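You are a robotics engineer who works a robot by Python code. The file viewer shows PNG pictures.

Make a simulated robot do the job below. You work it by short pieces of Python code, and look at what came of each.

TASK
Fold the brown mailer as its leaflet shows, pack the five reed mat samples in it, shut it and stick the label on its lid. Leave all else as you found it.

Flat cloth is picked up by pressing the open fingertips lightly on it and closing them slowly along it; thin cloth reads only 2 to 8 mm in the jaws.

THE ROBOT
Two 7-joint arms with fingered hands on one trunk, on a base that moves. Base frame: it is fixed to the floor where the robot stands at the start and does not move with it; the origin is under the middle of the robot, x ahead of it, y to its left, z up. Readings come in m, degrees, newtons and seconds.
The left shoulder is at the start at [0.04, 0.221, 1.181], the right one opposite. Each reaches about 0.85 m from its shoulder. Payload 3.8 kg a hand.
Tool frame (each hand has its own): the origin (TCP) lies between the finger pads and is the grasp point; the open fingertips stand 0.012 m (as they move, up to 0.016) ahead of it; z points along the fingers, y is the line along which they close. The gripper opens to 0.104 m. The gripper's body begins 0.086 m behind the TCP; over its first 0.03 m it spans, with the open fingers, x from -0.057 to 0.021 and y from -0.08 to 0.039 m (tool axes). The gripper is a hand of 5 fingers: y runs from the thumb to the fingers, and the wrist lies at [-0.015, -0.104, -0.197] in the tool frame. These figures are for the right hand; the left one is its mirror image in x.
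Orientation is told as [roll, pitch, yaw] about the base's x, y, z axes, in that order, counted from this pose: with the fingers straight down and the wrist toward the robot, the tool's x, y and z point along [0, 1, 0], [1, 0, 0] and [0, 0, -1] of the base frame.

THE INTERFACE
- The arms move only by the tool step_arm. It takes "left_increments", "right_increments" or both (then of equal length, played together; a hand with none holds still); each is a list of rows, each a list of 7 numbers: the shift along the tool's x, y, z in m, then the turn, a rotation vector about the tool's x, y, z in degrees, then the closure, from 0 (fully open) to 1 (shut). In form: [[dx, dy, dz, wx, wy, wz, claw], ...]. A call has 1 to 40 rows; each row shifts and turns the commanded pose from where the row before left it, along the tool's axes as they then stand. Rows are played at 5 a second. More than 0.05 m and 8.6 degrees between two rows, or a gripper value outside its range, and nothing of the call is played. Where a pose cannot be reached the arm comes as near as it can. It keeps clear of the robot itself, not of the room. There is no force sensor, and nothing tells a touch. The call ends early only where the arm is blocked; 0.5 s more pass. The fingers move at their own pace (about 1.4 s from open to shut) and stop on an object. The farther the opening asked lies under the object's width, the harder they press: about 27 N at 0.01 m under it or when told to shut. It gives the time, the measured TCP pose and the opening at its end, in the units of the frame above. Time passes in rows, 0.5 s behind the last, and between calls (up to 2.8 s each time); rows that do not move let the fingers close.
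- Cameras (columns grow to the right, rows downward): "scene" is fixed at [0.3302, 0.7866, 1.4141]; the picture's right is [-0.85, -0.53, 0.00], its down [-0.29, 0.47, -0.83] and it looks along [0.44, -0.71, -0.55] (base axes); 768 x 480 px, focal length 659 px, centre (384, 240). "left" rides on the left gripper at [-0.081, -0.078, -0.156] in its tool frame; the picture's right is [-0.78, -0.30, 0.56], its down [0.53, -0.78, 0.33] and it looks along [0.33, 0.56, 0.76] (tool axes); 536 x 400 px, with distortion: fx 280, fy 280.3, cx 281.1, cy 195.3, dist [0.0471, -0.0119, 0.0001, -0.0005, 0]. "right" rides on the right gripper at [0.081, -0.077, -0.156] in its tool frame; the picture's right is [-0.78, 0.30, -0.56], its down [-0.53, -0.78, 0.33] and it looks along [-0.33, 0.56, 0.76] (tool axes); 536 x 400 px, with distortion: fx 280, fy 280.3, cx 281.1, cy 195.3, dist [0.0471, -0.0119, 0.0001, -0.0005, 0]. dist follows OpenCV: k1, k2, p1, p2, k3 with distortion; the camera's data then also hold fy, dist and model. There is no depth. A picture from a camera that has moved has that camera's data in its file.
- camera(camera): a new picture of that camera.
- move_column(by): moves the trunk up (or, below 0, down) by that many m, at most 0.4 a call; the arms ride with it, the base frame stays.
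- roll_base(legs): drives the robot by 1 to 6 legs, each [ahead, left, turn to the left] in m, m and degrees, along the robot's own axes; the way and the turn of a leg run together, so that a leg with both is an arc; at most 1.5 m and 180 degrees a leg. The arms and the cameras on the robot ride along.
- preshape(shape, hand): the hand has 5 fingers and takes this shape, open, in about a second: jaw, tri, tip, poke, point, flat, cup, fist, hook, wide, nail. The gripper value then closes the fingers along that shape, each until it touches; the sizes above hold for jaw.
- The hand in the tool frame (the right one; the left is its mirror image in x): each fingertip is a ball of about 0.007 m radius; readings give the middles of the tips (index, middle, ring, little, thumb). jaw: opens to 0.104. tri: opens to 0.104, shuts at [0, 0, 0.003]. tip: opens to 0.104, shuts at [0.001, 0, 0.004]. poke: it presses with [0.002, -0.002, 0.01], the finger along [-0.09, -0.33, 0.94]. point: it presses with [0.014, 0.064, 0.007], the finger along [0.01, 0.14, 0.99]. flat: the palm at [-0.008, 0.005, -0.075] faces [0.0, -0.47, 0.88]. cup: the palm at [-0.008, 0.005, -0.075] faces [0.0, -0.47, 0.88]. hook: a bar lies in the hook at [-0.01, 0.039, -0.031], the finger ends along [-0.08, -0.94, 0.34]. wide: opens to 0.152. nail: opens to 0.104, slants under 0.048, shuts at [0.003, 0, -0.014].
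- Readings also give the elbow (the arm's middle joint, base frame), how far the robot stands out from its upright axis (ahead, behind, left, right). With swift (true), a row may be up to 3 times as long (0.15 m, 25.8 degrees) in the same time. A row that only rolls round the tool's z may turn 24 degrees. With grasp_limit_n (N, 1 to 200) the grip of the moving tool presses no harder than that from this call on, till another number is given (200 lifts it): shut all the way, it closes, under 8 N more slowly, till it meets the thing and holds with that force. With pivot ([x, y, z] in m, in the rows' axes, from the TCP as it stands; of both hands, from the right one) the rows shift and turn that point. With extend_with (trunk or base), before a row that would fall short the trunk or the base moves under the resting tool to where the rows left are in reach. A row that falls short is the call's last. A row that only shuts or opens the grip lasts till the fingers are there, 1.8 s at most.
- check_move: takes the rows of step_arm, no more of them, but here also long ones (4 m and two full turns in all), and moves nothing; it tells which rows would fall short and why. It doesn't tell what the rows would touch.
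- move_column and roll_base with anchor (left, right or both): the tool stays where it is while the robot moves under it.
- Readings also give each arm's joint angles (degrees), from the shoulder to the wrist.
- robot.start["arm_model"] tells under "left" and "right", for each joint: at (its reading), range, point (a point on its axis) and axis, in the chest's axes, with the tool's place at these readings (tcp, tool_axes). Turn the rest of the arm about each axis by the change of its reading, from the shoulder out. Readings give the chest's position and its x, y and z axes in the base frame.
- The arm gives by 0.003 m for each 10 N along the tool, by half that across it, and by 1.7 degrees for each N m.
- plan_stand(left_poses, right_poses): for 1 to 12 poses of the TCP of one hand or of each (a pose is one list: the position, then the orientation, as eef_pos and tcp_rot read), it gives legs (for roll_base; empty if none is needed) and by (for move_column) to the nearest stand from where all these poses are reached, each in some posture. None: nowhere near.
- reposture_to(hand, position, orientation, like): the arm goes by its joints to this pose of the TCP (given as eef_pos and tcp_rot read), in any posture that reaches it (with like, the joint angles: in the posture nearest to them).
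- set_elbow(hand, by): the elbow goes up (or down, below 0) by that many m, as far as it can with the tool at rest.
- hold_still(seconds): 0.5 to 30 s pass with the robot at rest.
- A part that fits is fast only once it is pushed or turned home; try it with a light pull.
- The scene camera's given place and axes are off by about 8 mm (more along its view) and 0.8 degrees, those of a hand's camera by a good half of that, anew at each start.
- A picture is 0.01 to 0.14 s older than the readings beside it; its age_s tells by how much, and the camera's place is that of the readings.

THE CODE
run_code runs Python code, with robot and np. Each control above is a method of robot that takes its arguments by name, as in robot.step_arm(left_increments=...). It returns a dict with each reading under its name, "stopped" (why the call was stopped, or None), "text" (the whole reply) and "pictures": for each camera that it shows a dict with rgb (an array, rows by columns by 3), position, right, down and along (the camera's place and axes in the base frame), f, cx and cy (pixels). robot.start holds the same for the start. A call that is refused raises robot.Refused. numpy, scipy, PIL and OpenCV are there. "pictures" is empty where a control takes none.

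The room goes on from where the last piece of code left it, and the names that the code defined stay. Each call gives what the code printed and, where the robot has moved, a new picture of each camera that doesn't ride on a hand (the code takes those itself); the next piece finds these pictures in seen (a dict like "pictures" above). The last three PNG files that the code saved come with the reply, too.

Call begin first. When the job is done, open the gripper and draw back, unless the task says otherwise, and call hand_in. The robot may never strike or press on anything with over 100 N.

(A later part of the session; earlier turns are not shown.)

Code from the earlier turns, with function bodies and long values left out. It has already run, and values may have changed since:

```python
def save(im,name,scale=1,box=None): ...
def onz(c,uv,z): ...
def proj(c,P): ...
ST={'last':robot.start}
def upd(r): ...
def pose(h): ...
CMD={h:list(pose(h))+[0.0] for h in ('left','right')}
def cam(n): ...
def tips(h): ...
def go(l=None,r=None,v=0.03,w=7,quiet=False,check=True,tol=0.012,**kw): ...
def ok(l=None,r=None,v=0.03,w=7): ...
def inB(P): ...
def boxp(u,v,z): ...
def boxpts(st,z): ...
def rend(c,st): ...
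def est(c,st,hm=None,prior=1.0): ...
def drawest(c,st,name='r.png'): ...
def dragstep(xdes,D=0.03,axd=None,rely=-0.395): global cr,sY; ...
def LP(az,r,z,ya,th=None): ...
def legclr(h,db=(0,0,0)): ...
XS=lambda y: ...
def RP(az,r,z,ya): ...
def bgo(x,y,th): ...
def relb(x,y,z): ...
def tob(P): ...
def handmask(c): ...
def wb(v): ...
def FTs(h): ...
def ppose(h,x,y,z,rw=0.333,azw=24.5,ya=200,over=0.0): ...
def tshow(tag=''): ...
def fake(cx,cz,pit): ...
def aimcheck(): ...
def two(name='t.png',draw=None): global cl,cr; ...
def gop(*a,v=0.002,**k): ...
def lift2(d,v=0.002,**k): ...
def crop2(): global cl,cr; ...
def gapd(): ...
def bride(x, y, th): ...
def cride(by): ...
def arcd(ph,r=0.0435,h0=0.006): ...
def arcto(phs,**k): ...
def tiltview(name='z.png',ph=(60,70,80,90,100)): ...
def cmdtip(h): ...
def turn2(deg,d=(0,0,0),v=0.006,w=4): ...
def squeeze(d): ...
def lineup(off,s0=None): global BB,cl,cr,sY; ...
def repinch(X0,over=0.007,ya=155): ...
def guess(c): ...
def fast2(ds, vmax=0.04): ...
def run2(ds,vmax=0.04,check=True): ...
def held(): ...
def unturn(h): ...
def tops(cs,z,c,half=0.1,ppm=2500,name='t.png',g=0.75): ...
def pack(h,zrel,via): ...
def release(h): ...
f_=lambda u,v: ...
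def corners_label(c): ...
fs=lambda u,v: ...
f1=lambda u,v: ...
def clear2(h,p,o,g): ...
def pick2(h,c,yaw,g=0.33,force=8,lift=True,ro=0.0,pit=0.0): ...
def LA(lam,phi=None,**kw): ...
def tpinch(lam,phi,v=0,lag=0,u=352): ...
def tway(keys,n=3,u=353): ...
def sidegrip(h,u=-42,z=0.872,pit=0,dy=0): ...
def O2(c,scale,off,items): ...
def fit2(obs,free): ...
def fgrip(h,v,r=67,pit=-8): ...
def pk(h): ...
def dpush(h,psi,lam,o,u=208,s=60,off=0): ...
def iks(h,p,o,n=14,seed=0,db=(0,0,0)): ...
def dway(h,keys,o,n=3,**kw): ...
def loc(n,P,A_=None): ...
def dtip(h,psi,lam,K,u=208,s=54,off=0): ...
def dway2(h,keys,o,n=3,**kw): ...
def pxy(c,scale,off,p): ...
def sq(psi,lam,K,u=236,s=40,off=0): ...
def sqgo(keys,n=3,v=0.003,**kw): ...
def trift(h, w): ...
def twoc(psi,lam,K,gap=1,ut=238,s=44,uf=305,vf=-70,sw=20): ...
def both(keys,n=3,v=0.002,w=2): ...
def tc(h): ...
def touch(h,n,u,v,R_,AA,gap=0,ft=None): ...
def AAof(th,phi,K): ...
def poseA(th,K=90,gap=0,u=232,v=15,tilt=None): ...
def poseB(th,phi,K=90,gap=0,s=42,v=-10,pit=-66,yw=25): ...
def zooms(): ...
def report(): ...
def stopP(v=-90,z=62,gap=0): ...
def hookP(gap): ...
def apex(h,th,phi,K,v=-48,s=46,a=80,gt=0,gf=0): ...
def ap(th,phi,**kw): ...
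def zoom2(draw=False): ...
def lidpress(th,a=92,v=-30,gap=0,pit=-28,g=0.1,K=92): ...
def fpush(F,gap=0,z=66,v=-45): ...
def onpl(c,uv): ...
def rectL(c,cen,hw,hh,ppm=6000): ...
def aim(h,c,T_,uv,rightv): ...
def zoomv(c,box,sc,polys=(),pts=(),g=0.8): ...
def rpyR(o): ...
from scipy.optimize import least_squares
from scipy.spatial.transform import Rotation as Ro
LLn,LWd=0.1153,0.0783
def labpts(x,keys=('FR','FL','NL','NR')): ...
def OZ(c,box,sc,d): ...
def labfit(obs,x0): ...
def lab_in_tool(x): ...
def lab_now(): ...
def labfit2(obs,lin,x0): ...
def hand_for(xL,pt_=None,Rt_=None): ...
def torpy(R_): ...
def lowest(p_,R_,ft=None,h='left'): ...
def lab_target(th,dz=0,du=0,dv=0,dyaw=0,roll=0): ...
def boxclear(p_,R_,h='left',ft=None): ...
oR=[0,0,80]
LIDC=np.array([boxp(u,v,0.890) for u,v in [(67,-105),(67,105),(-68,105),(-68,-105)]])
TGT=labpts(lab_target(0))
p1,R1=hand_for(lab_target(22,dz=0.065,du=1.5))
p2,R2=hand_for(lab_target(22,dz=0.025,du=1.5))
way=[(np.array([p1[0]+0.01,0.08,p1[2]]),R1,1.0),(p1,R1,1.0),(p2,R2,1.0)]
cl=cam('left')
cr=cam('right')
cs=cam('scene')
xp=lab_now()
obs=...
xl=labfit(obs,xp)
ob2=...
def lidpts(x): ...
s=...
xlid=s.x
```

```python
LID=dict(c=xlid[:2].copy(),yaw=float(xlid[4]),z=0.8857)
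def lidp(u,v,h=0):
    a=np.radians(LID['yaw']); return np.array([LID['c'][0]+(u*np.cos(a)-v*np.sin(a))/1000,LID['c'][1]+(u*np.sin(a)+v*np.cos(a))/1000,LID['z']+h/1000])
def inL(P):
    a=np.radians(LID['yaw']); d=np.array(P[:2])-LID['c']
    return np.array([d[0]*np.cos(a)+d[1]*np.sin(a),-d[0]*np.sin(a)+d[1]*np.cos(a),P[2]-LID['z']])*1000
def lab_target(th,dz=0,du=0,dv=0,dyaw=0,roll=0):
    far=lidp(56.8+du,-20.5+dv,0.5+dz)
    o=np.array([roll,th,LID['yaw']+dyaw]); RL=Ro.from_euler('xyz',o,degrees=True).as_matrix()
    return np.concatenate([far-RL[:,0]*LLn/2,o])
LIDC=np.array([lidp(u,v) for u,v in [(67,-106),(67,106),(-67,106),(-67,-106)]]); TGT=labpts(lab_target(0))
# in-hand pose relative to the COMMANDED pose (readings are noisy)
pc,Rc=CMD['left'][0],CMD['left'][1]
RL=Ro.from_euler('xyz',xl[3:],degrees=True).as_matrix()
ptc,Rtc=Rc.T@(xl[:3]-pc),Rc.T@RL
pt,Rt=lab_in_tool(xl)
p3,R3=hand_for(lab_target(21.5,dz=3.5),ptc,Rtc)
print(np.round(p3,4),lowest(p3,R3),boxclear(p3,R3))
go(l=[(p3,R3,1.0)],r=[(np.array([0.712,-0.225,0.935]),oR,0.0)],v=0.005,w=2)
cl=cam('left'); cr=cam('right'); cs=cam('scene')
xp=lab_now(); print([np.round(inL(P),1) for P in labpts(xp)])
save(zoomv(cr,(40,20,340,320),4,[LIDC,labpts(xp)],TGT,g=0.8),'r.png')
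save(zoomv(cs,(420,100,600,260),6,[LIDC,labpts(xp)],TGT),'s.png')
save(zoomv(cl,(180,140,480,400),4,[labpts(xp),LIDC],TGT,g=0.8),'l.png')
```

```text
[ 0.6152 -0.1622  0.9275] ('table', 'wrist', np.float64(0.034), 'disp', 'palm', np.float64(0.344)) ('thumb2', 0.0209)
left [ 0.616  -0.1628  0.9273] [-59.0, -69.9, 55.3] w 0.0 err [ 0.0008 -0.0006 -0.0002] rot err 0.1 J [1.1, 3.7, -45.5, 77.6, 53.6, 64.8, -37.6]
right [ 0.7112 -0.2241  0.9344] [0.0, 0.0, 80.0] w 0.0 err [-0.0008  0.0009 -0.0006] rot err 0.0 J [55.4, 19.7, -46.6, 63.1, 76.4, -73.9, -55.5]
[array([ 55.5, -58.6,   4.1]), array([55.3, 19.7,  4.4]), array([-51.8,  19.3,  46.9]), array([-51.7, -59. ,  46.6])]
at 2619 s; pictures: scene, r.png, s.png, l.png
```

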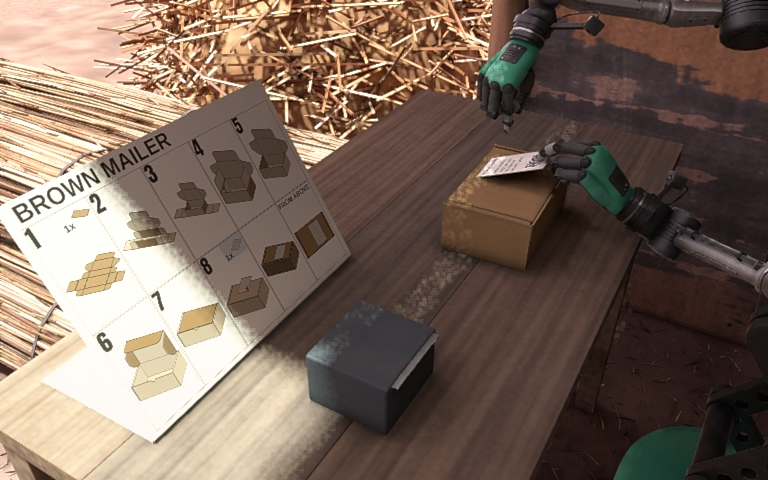

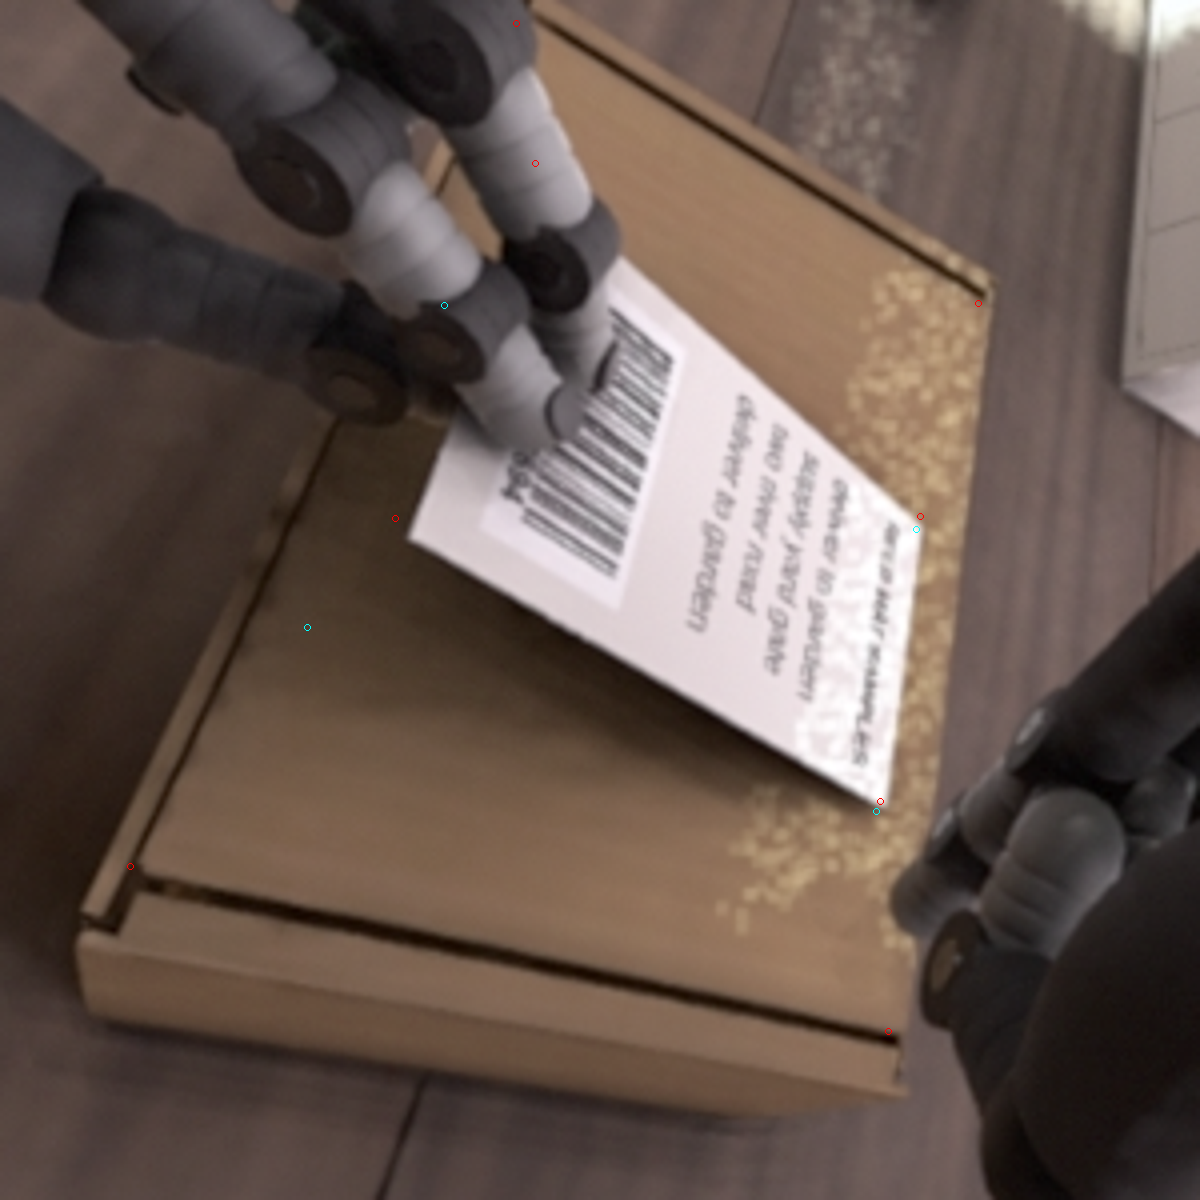

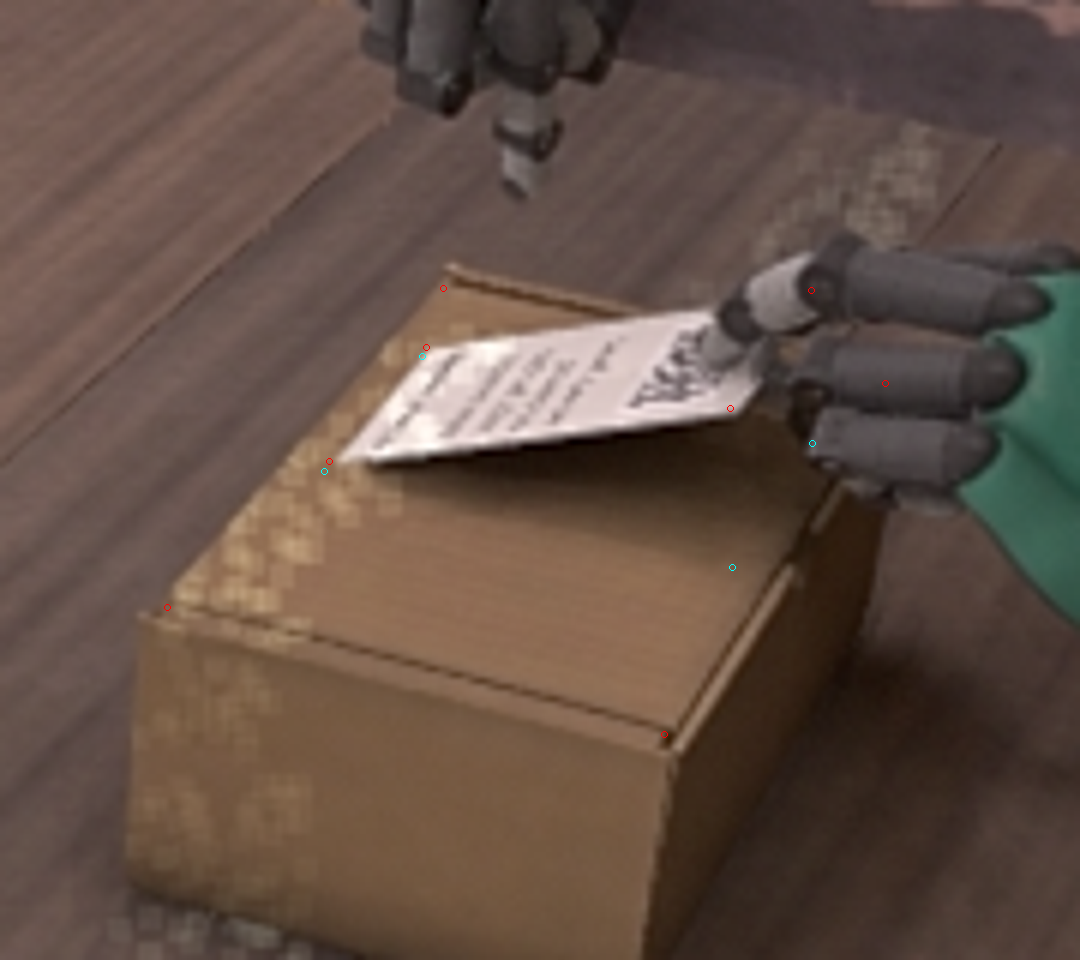

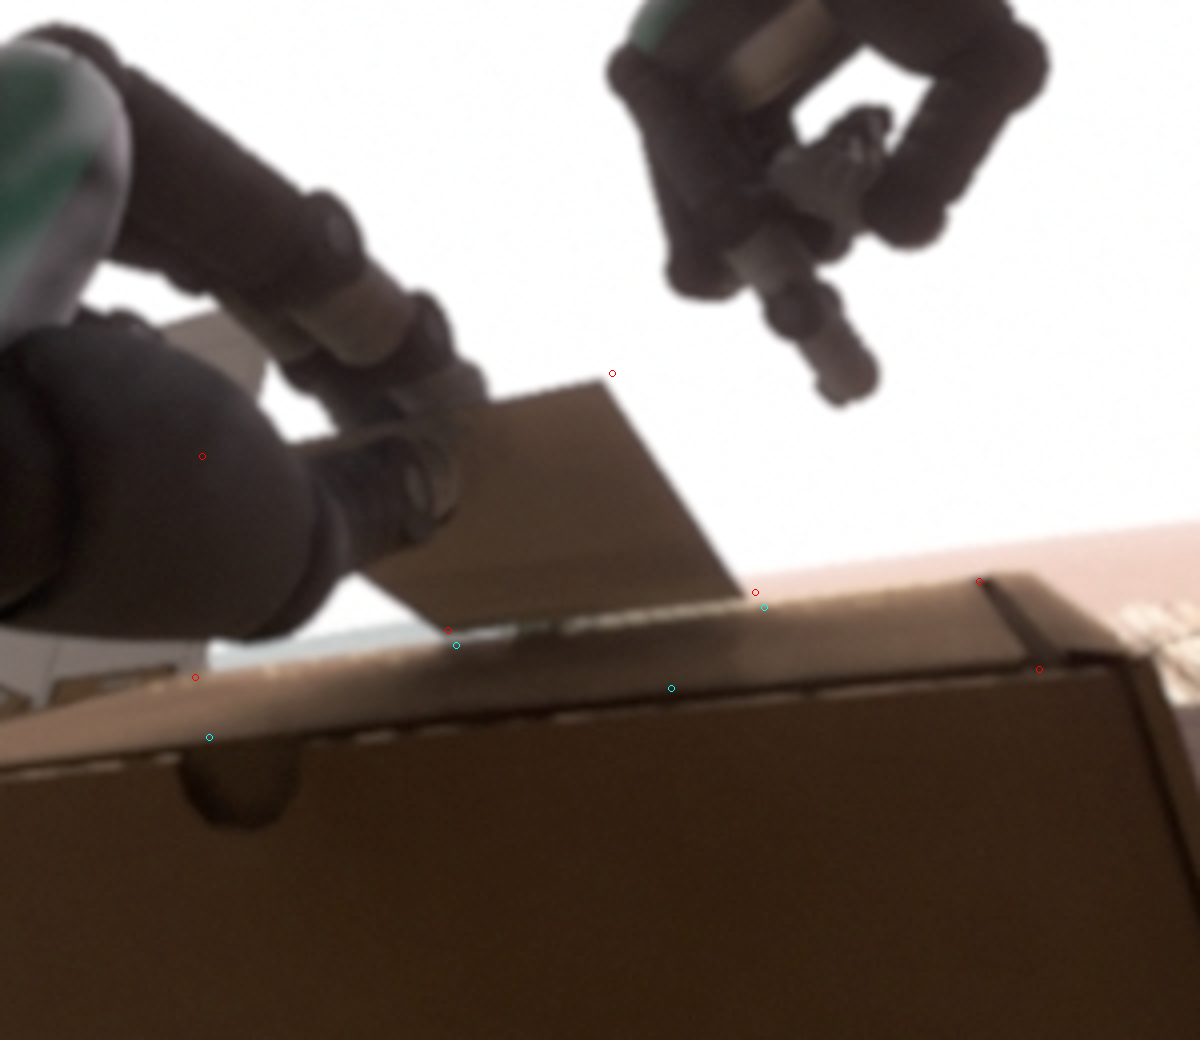

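```python
def zp(c,box,sc,x,y,z): return onz(c,(x/sc+box[0]-.5,y/sc+box[1]-.5),z)
print('label far',[np.round(inL(zp(cr,(40,20),4,x,y,0.889)),1) for x,y in [(922,528),(888,810)]])
print('lid',[np.round(inL(zp(cr,(40,20),4,x,y,0.8857)),1) for x,y in [(985,298),(962,540),(936,810),(897,1034),(145,873)]])
RR=rpyR(oR)
def rtip(u,v,h,R_=None):
    R_=RR if R_ is None else R_
    return lidp(u,v,h)-R_@np.array([0.0017,0.0061,0.0042])
def cl_edge(c):
    g=c['rgb'].astype(float).mean(2)
    return g
go(r=[(rtip(49,-35,40),oR,0.0),(rtip(49,-21,20),oR,0.0)],v=0.008)
cl=cam('left'); cr=cam('right'); cs=cam('scene')
print(np.round(inL(tips('right')[0]),1))
save(zoomv(cr,(120,120,360,320),5,[LIDC],TGT,g=0.8),'r.png')
save(zoomv(cs,(450,120,570,220),9,[LIDC],list(TGT)+[tips('right')[0]]),'s.png')
save(zoomv(cl,(260,210,420,320),8,[],[],g=0.8),'l.png')
```

```text
label far [array([56.8, 17.4,  3.3]), array([ 58.1, -59.7,   3.3])]
lid [array([ 68.8, 109.6,   0. ]), array([70.7, 22.2,  0. ]), array([ 72.3, -54.4,   0. ]), array([  69.1, -106.1,    0. ]), array([ -65. , -106.5,    0. ])]
right [ 0.7124 -0.158   0.9108] [0.0, 0.0, 80.0] w 0.0 err [-0.0008  0.0001  0.0009] rot err 0.0 J [57.0, 11.0, -51.1, 55.4, 74.0, -68.3, -54.0]
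[ 45.9 -26.2  21.8]
at 2622 s; pictures: scene, r.png, s.png, l.png
```

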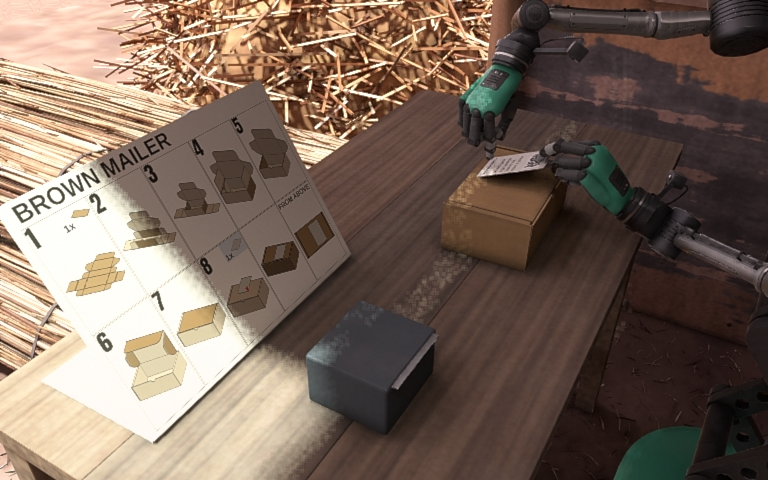

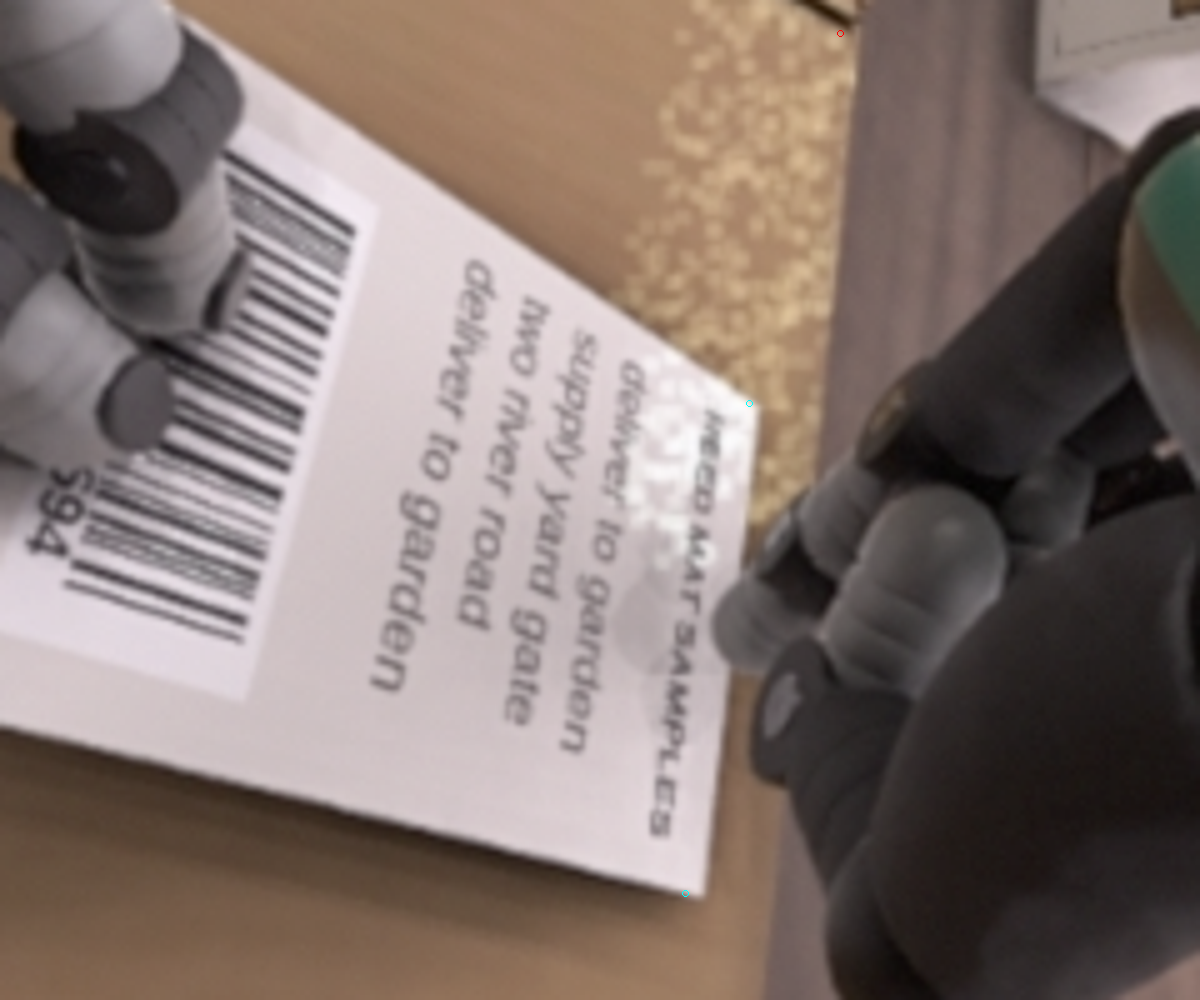

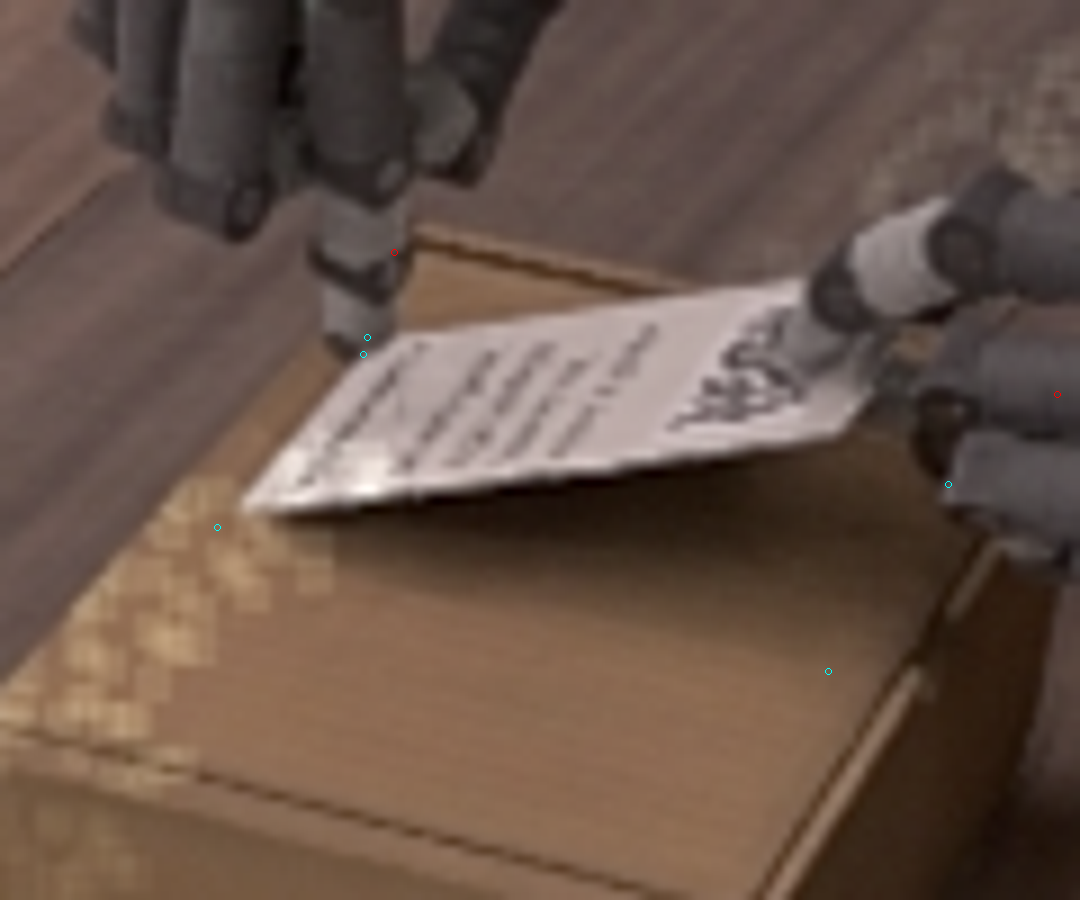

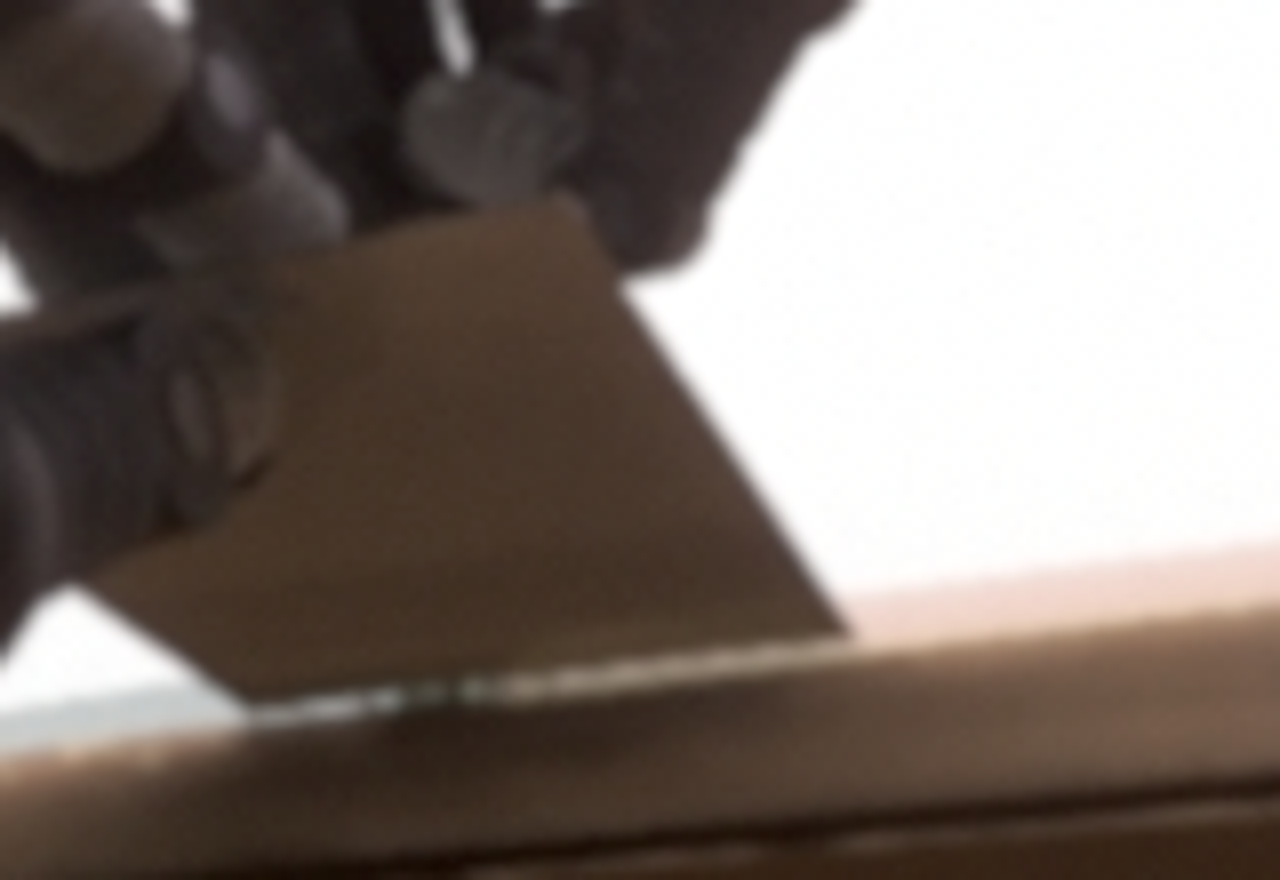

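```python
ftR=np.array(ST['last']['right_fingertips'][0]); print(ftR)
def rtip(u,v,h,R_=None):
    R_=RR if R_ is None else R_
    return lidp(u,v,h)-R_@ftR
eu=lidp(1000,0)-lidp(0,0)
pL=CMD['left'][0]+0.0025*eu; RLh=CMD['left'][1].copy()
go(l=[(pL,RLh,1.0)],r=[(rtip(48.5,-21,19),oR,0.0)],v=0.003)
ims=[]
for h_ in (17,15,13):
    go(r=[(rtip(48.5,-21,h_),oR,0.0)],v=0.002,quiet=True)
    cl=cam('left')
    print(h_,np.round(inL(tips('right')[0]),1),ST['last']['right_fingertips'][0],np.round(inL(pose('left')[0]),1))
    ims.append(zoomv(cl,(270,270,400,315),9,[],[],g=0.8))
save(np.vstack(ims),'l.png')
cr=cam('right')
save(zoomv(cr,(120,120,360,320),5,[LIDC],TGT,g=0.8),'r.png')
```

```text
[0.0026 0.0003 0.0033]
left [ 0.6176 -0.1623  0.9279] [-59.1, -69.9, 55.7] w 0.0 err [-0.0001 -0.0003  0.0004] rot err 0.3 J [1.4, 3.4, -45.4, 77.2, 53.6, 64.7, -37.5]
right [ 0.714  -0.152   0.9085] [0.0, 0.0, 80.0] w 0.0 err [-0.0006  0.0006  0.0005] rot err 0.0 J [57.3, 9.9, -51.2, 54.0, 73.8, -67.8, -54.4]
17 [ 47.5 -20.   17.9] [0.0026, 0.0003, 0.0033] [-46.3 -24.   41.9]
15 [ 47.9 -21.6  16.2] [0.0026, 0.0003, 0.0033] [-46.3 -24.   41.8]
13 [ 47.1 -20.8  14.4] [0.0026, 0.0003, 0.0033] [-46.3 -24.   41.8]
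at 2625 s; pictures: scene, l.png, r.png
```

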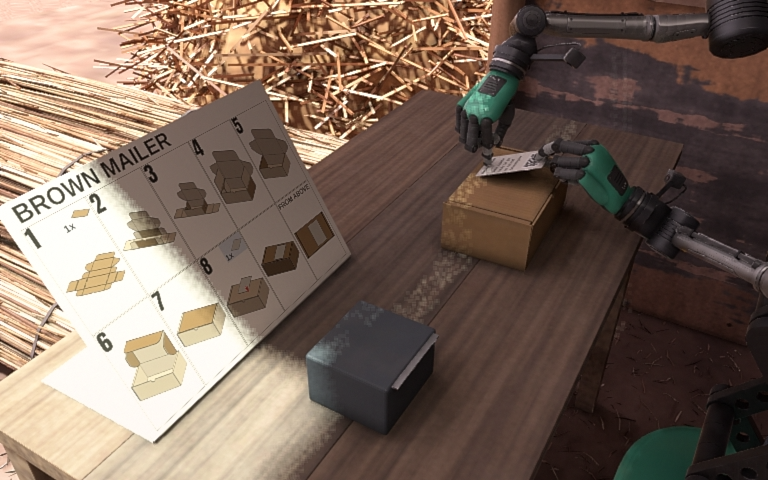

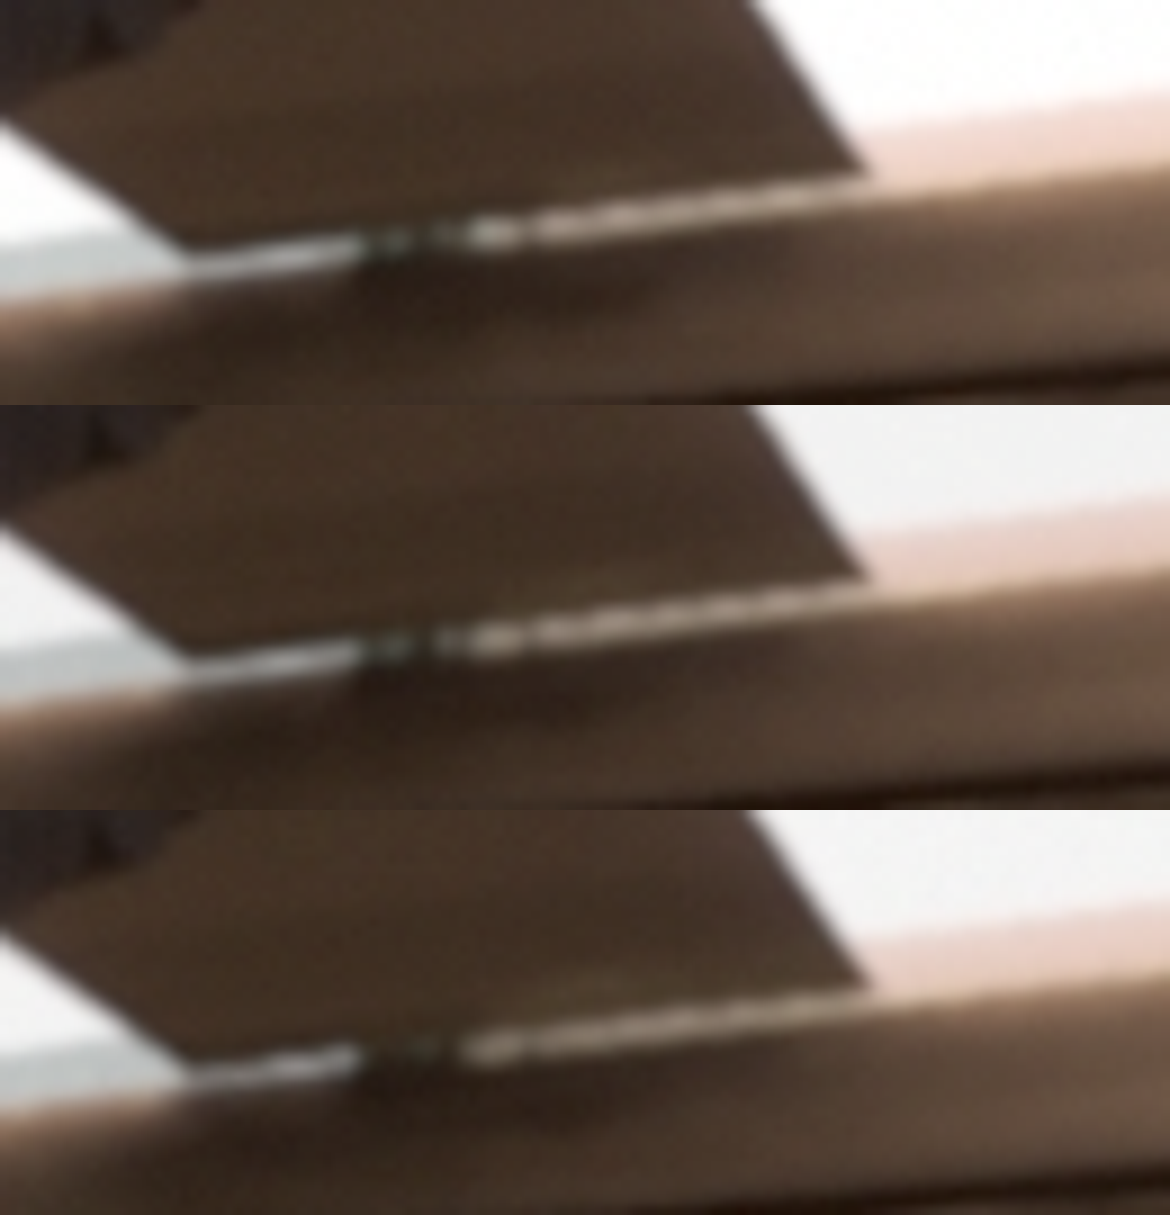

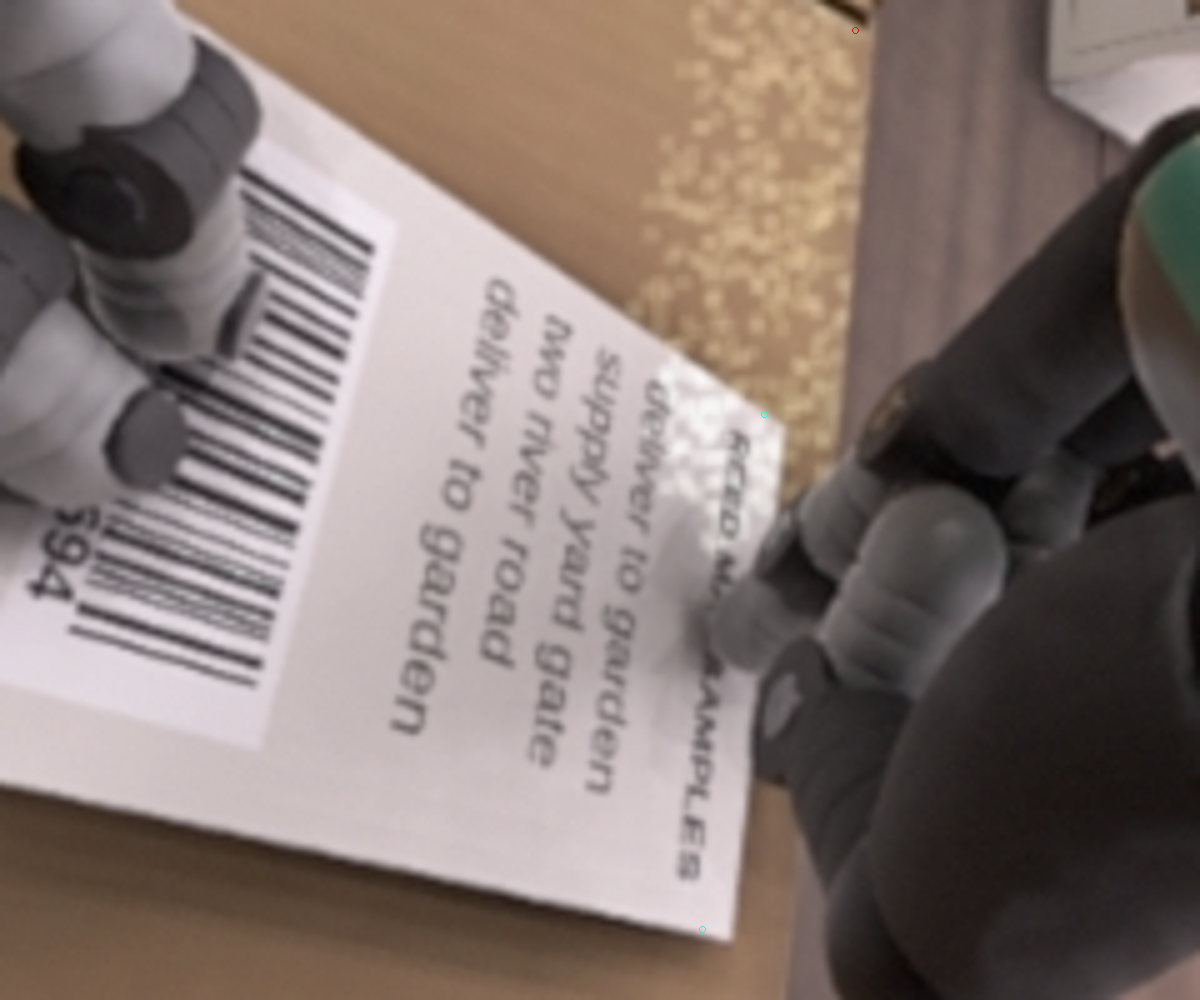

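```python
ims=[]
for h_ in (11,9.5,8):
    go(r=[(rtip(48.0,-21,h_),oR,0.0)],v=0.002,quiet=True)
    cl=cam('left')
    print(h_,np.round(inL(tips('right')[0]),1),ST['last']['right_fingertips'][0],np.round(inL(pose('left')[0]),1),ST['last']['left_fingertips'][4])
    ims.append(zoomv(cl,(270,270,400,315),9,[],[],g=0.7))
save(np.vstack(ims),'l.png')
cr=cam('right')
save(zoomv(cr,(120,120,360,320),5,[LIDC],TGT,g=0.8),'r.png')
```

```text
11 [ 48.4 -21.3  12.1] [0.0026, 0.0003, 0.0033] [-46.4 -24.   41.8] [0.0035, -0.0059, 0.0024]
9.5 [ 48.6 -21.2  11.8] [0.0022, 0.0, 0.0033] [-46.6 -23.9  41.8] [0.0035, -0.0059, 0.0024]
8 [ 47.5 -21.2  12.1] [0.0022, 0.0, 0.0033] [-46.6 -23.9  41.9] [0.0035, -0.0059, 0.0024]
at 2627 s; pictures: scene, l.png, r.png
```

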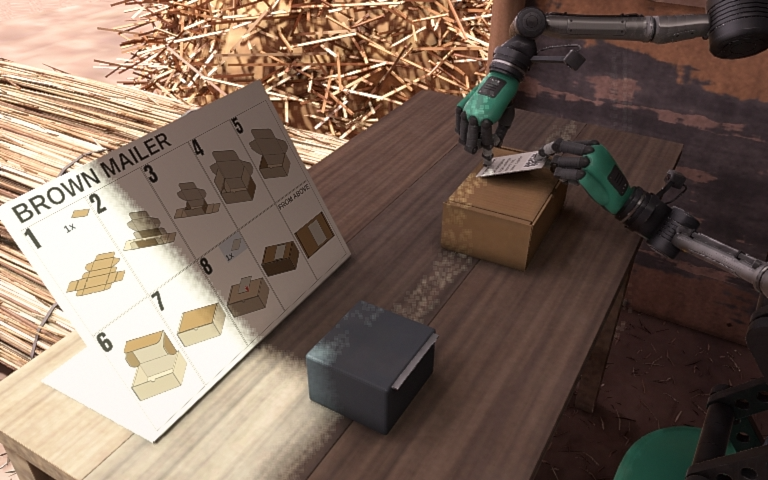

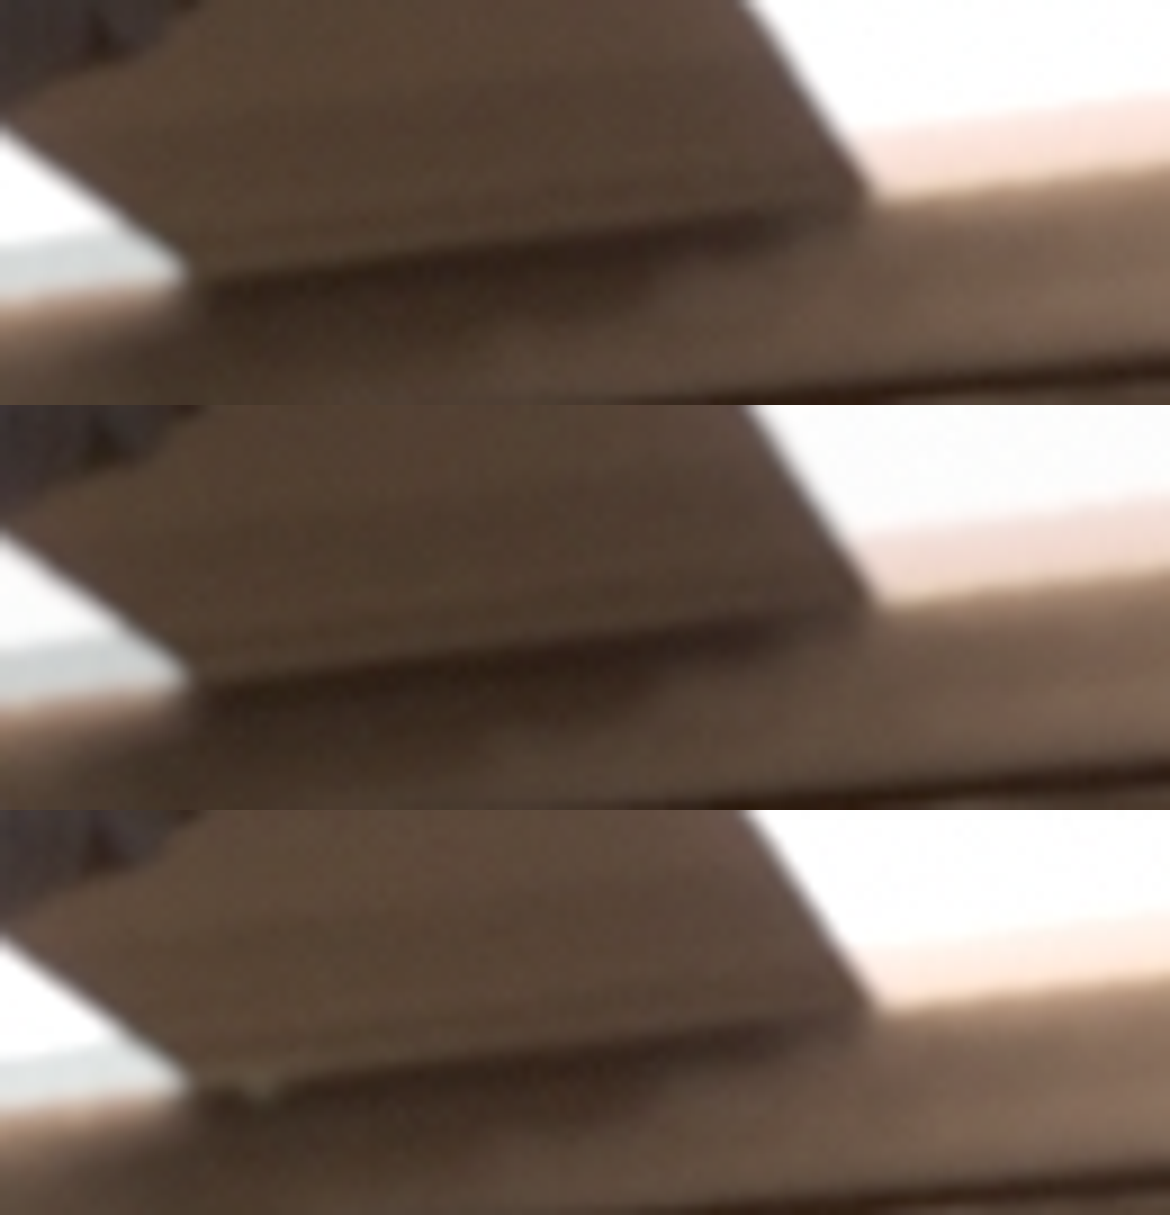

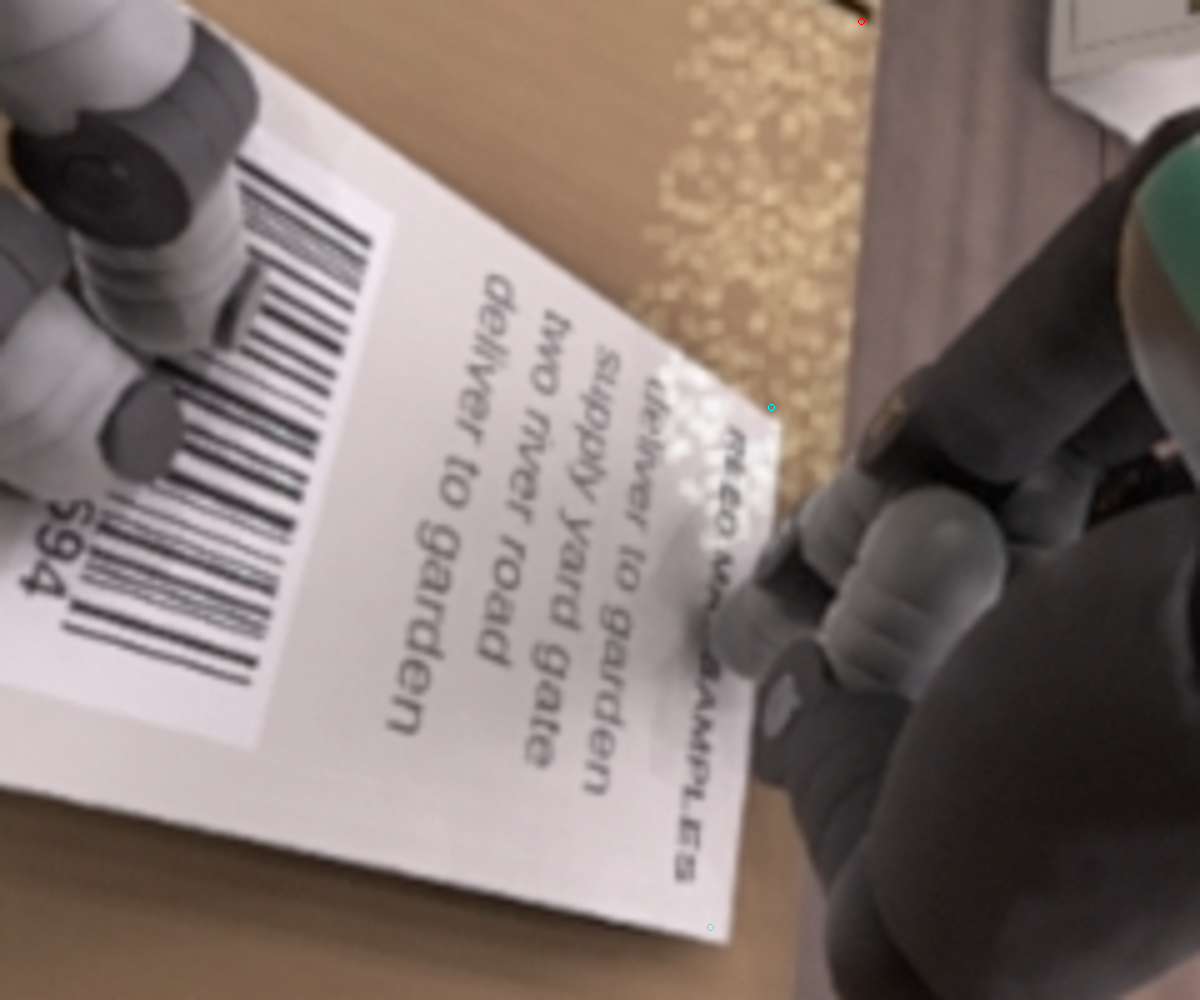

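```python
go(l=[(pL,RLh,0.82)],v=0.002)
upd(robot.hold_still(seconds=1))
print(np.round(inL(tips('right')[0]),1),ST['last']['left_fingertips'],[np.round(inL(t),1) for t in tips('left')[[0,1,4]]])
cl=cam('left'); cr=cam('right'); cs=cam('scene')
save(zoomv(cr,(40,80,360,380),4,[LIDC],TGT,g=0.8),'r.png')
save(zoomv(cs,(450,120,600,220),8,[LIDC],list(TGT)),'s.png')
save(zoomv(cl,(220,200,420,330),6,[],[],g=0.7),'l.png')
```

```text
left [ 0.6173 -0.1624  0.9277] [-59.2, -69.9, 55.6] w 0.0184 err [-0.0004 -0.0004  0.0002] rot err 0.1 J [1.5, 3.4, -45.5, 77.0, 53.6, 64.8, -37.4]
[ 47.1 -20.5  12.3] [[-0.008, 0.0152, 0.0037], [0.0088, 0.0169, 0.0043], [0.0251, -0.0071, -0.0564], [0.0359, -0.0083, -0.0613], [0.0002, -0.0173, 0.0035]] [array([-40.7, -28.2,  58. ]), array([-37.9, -11.9,  54.5]), array([-47. , -29.1,  25.1])]
at 2630 s; pictures: scene, r.png, s.png, l.png
```

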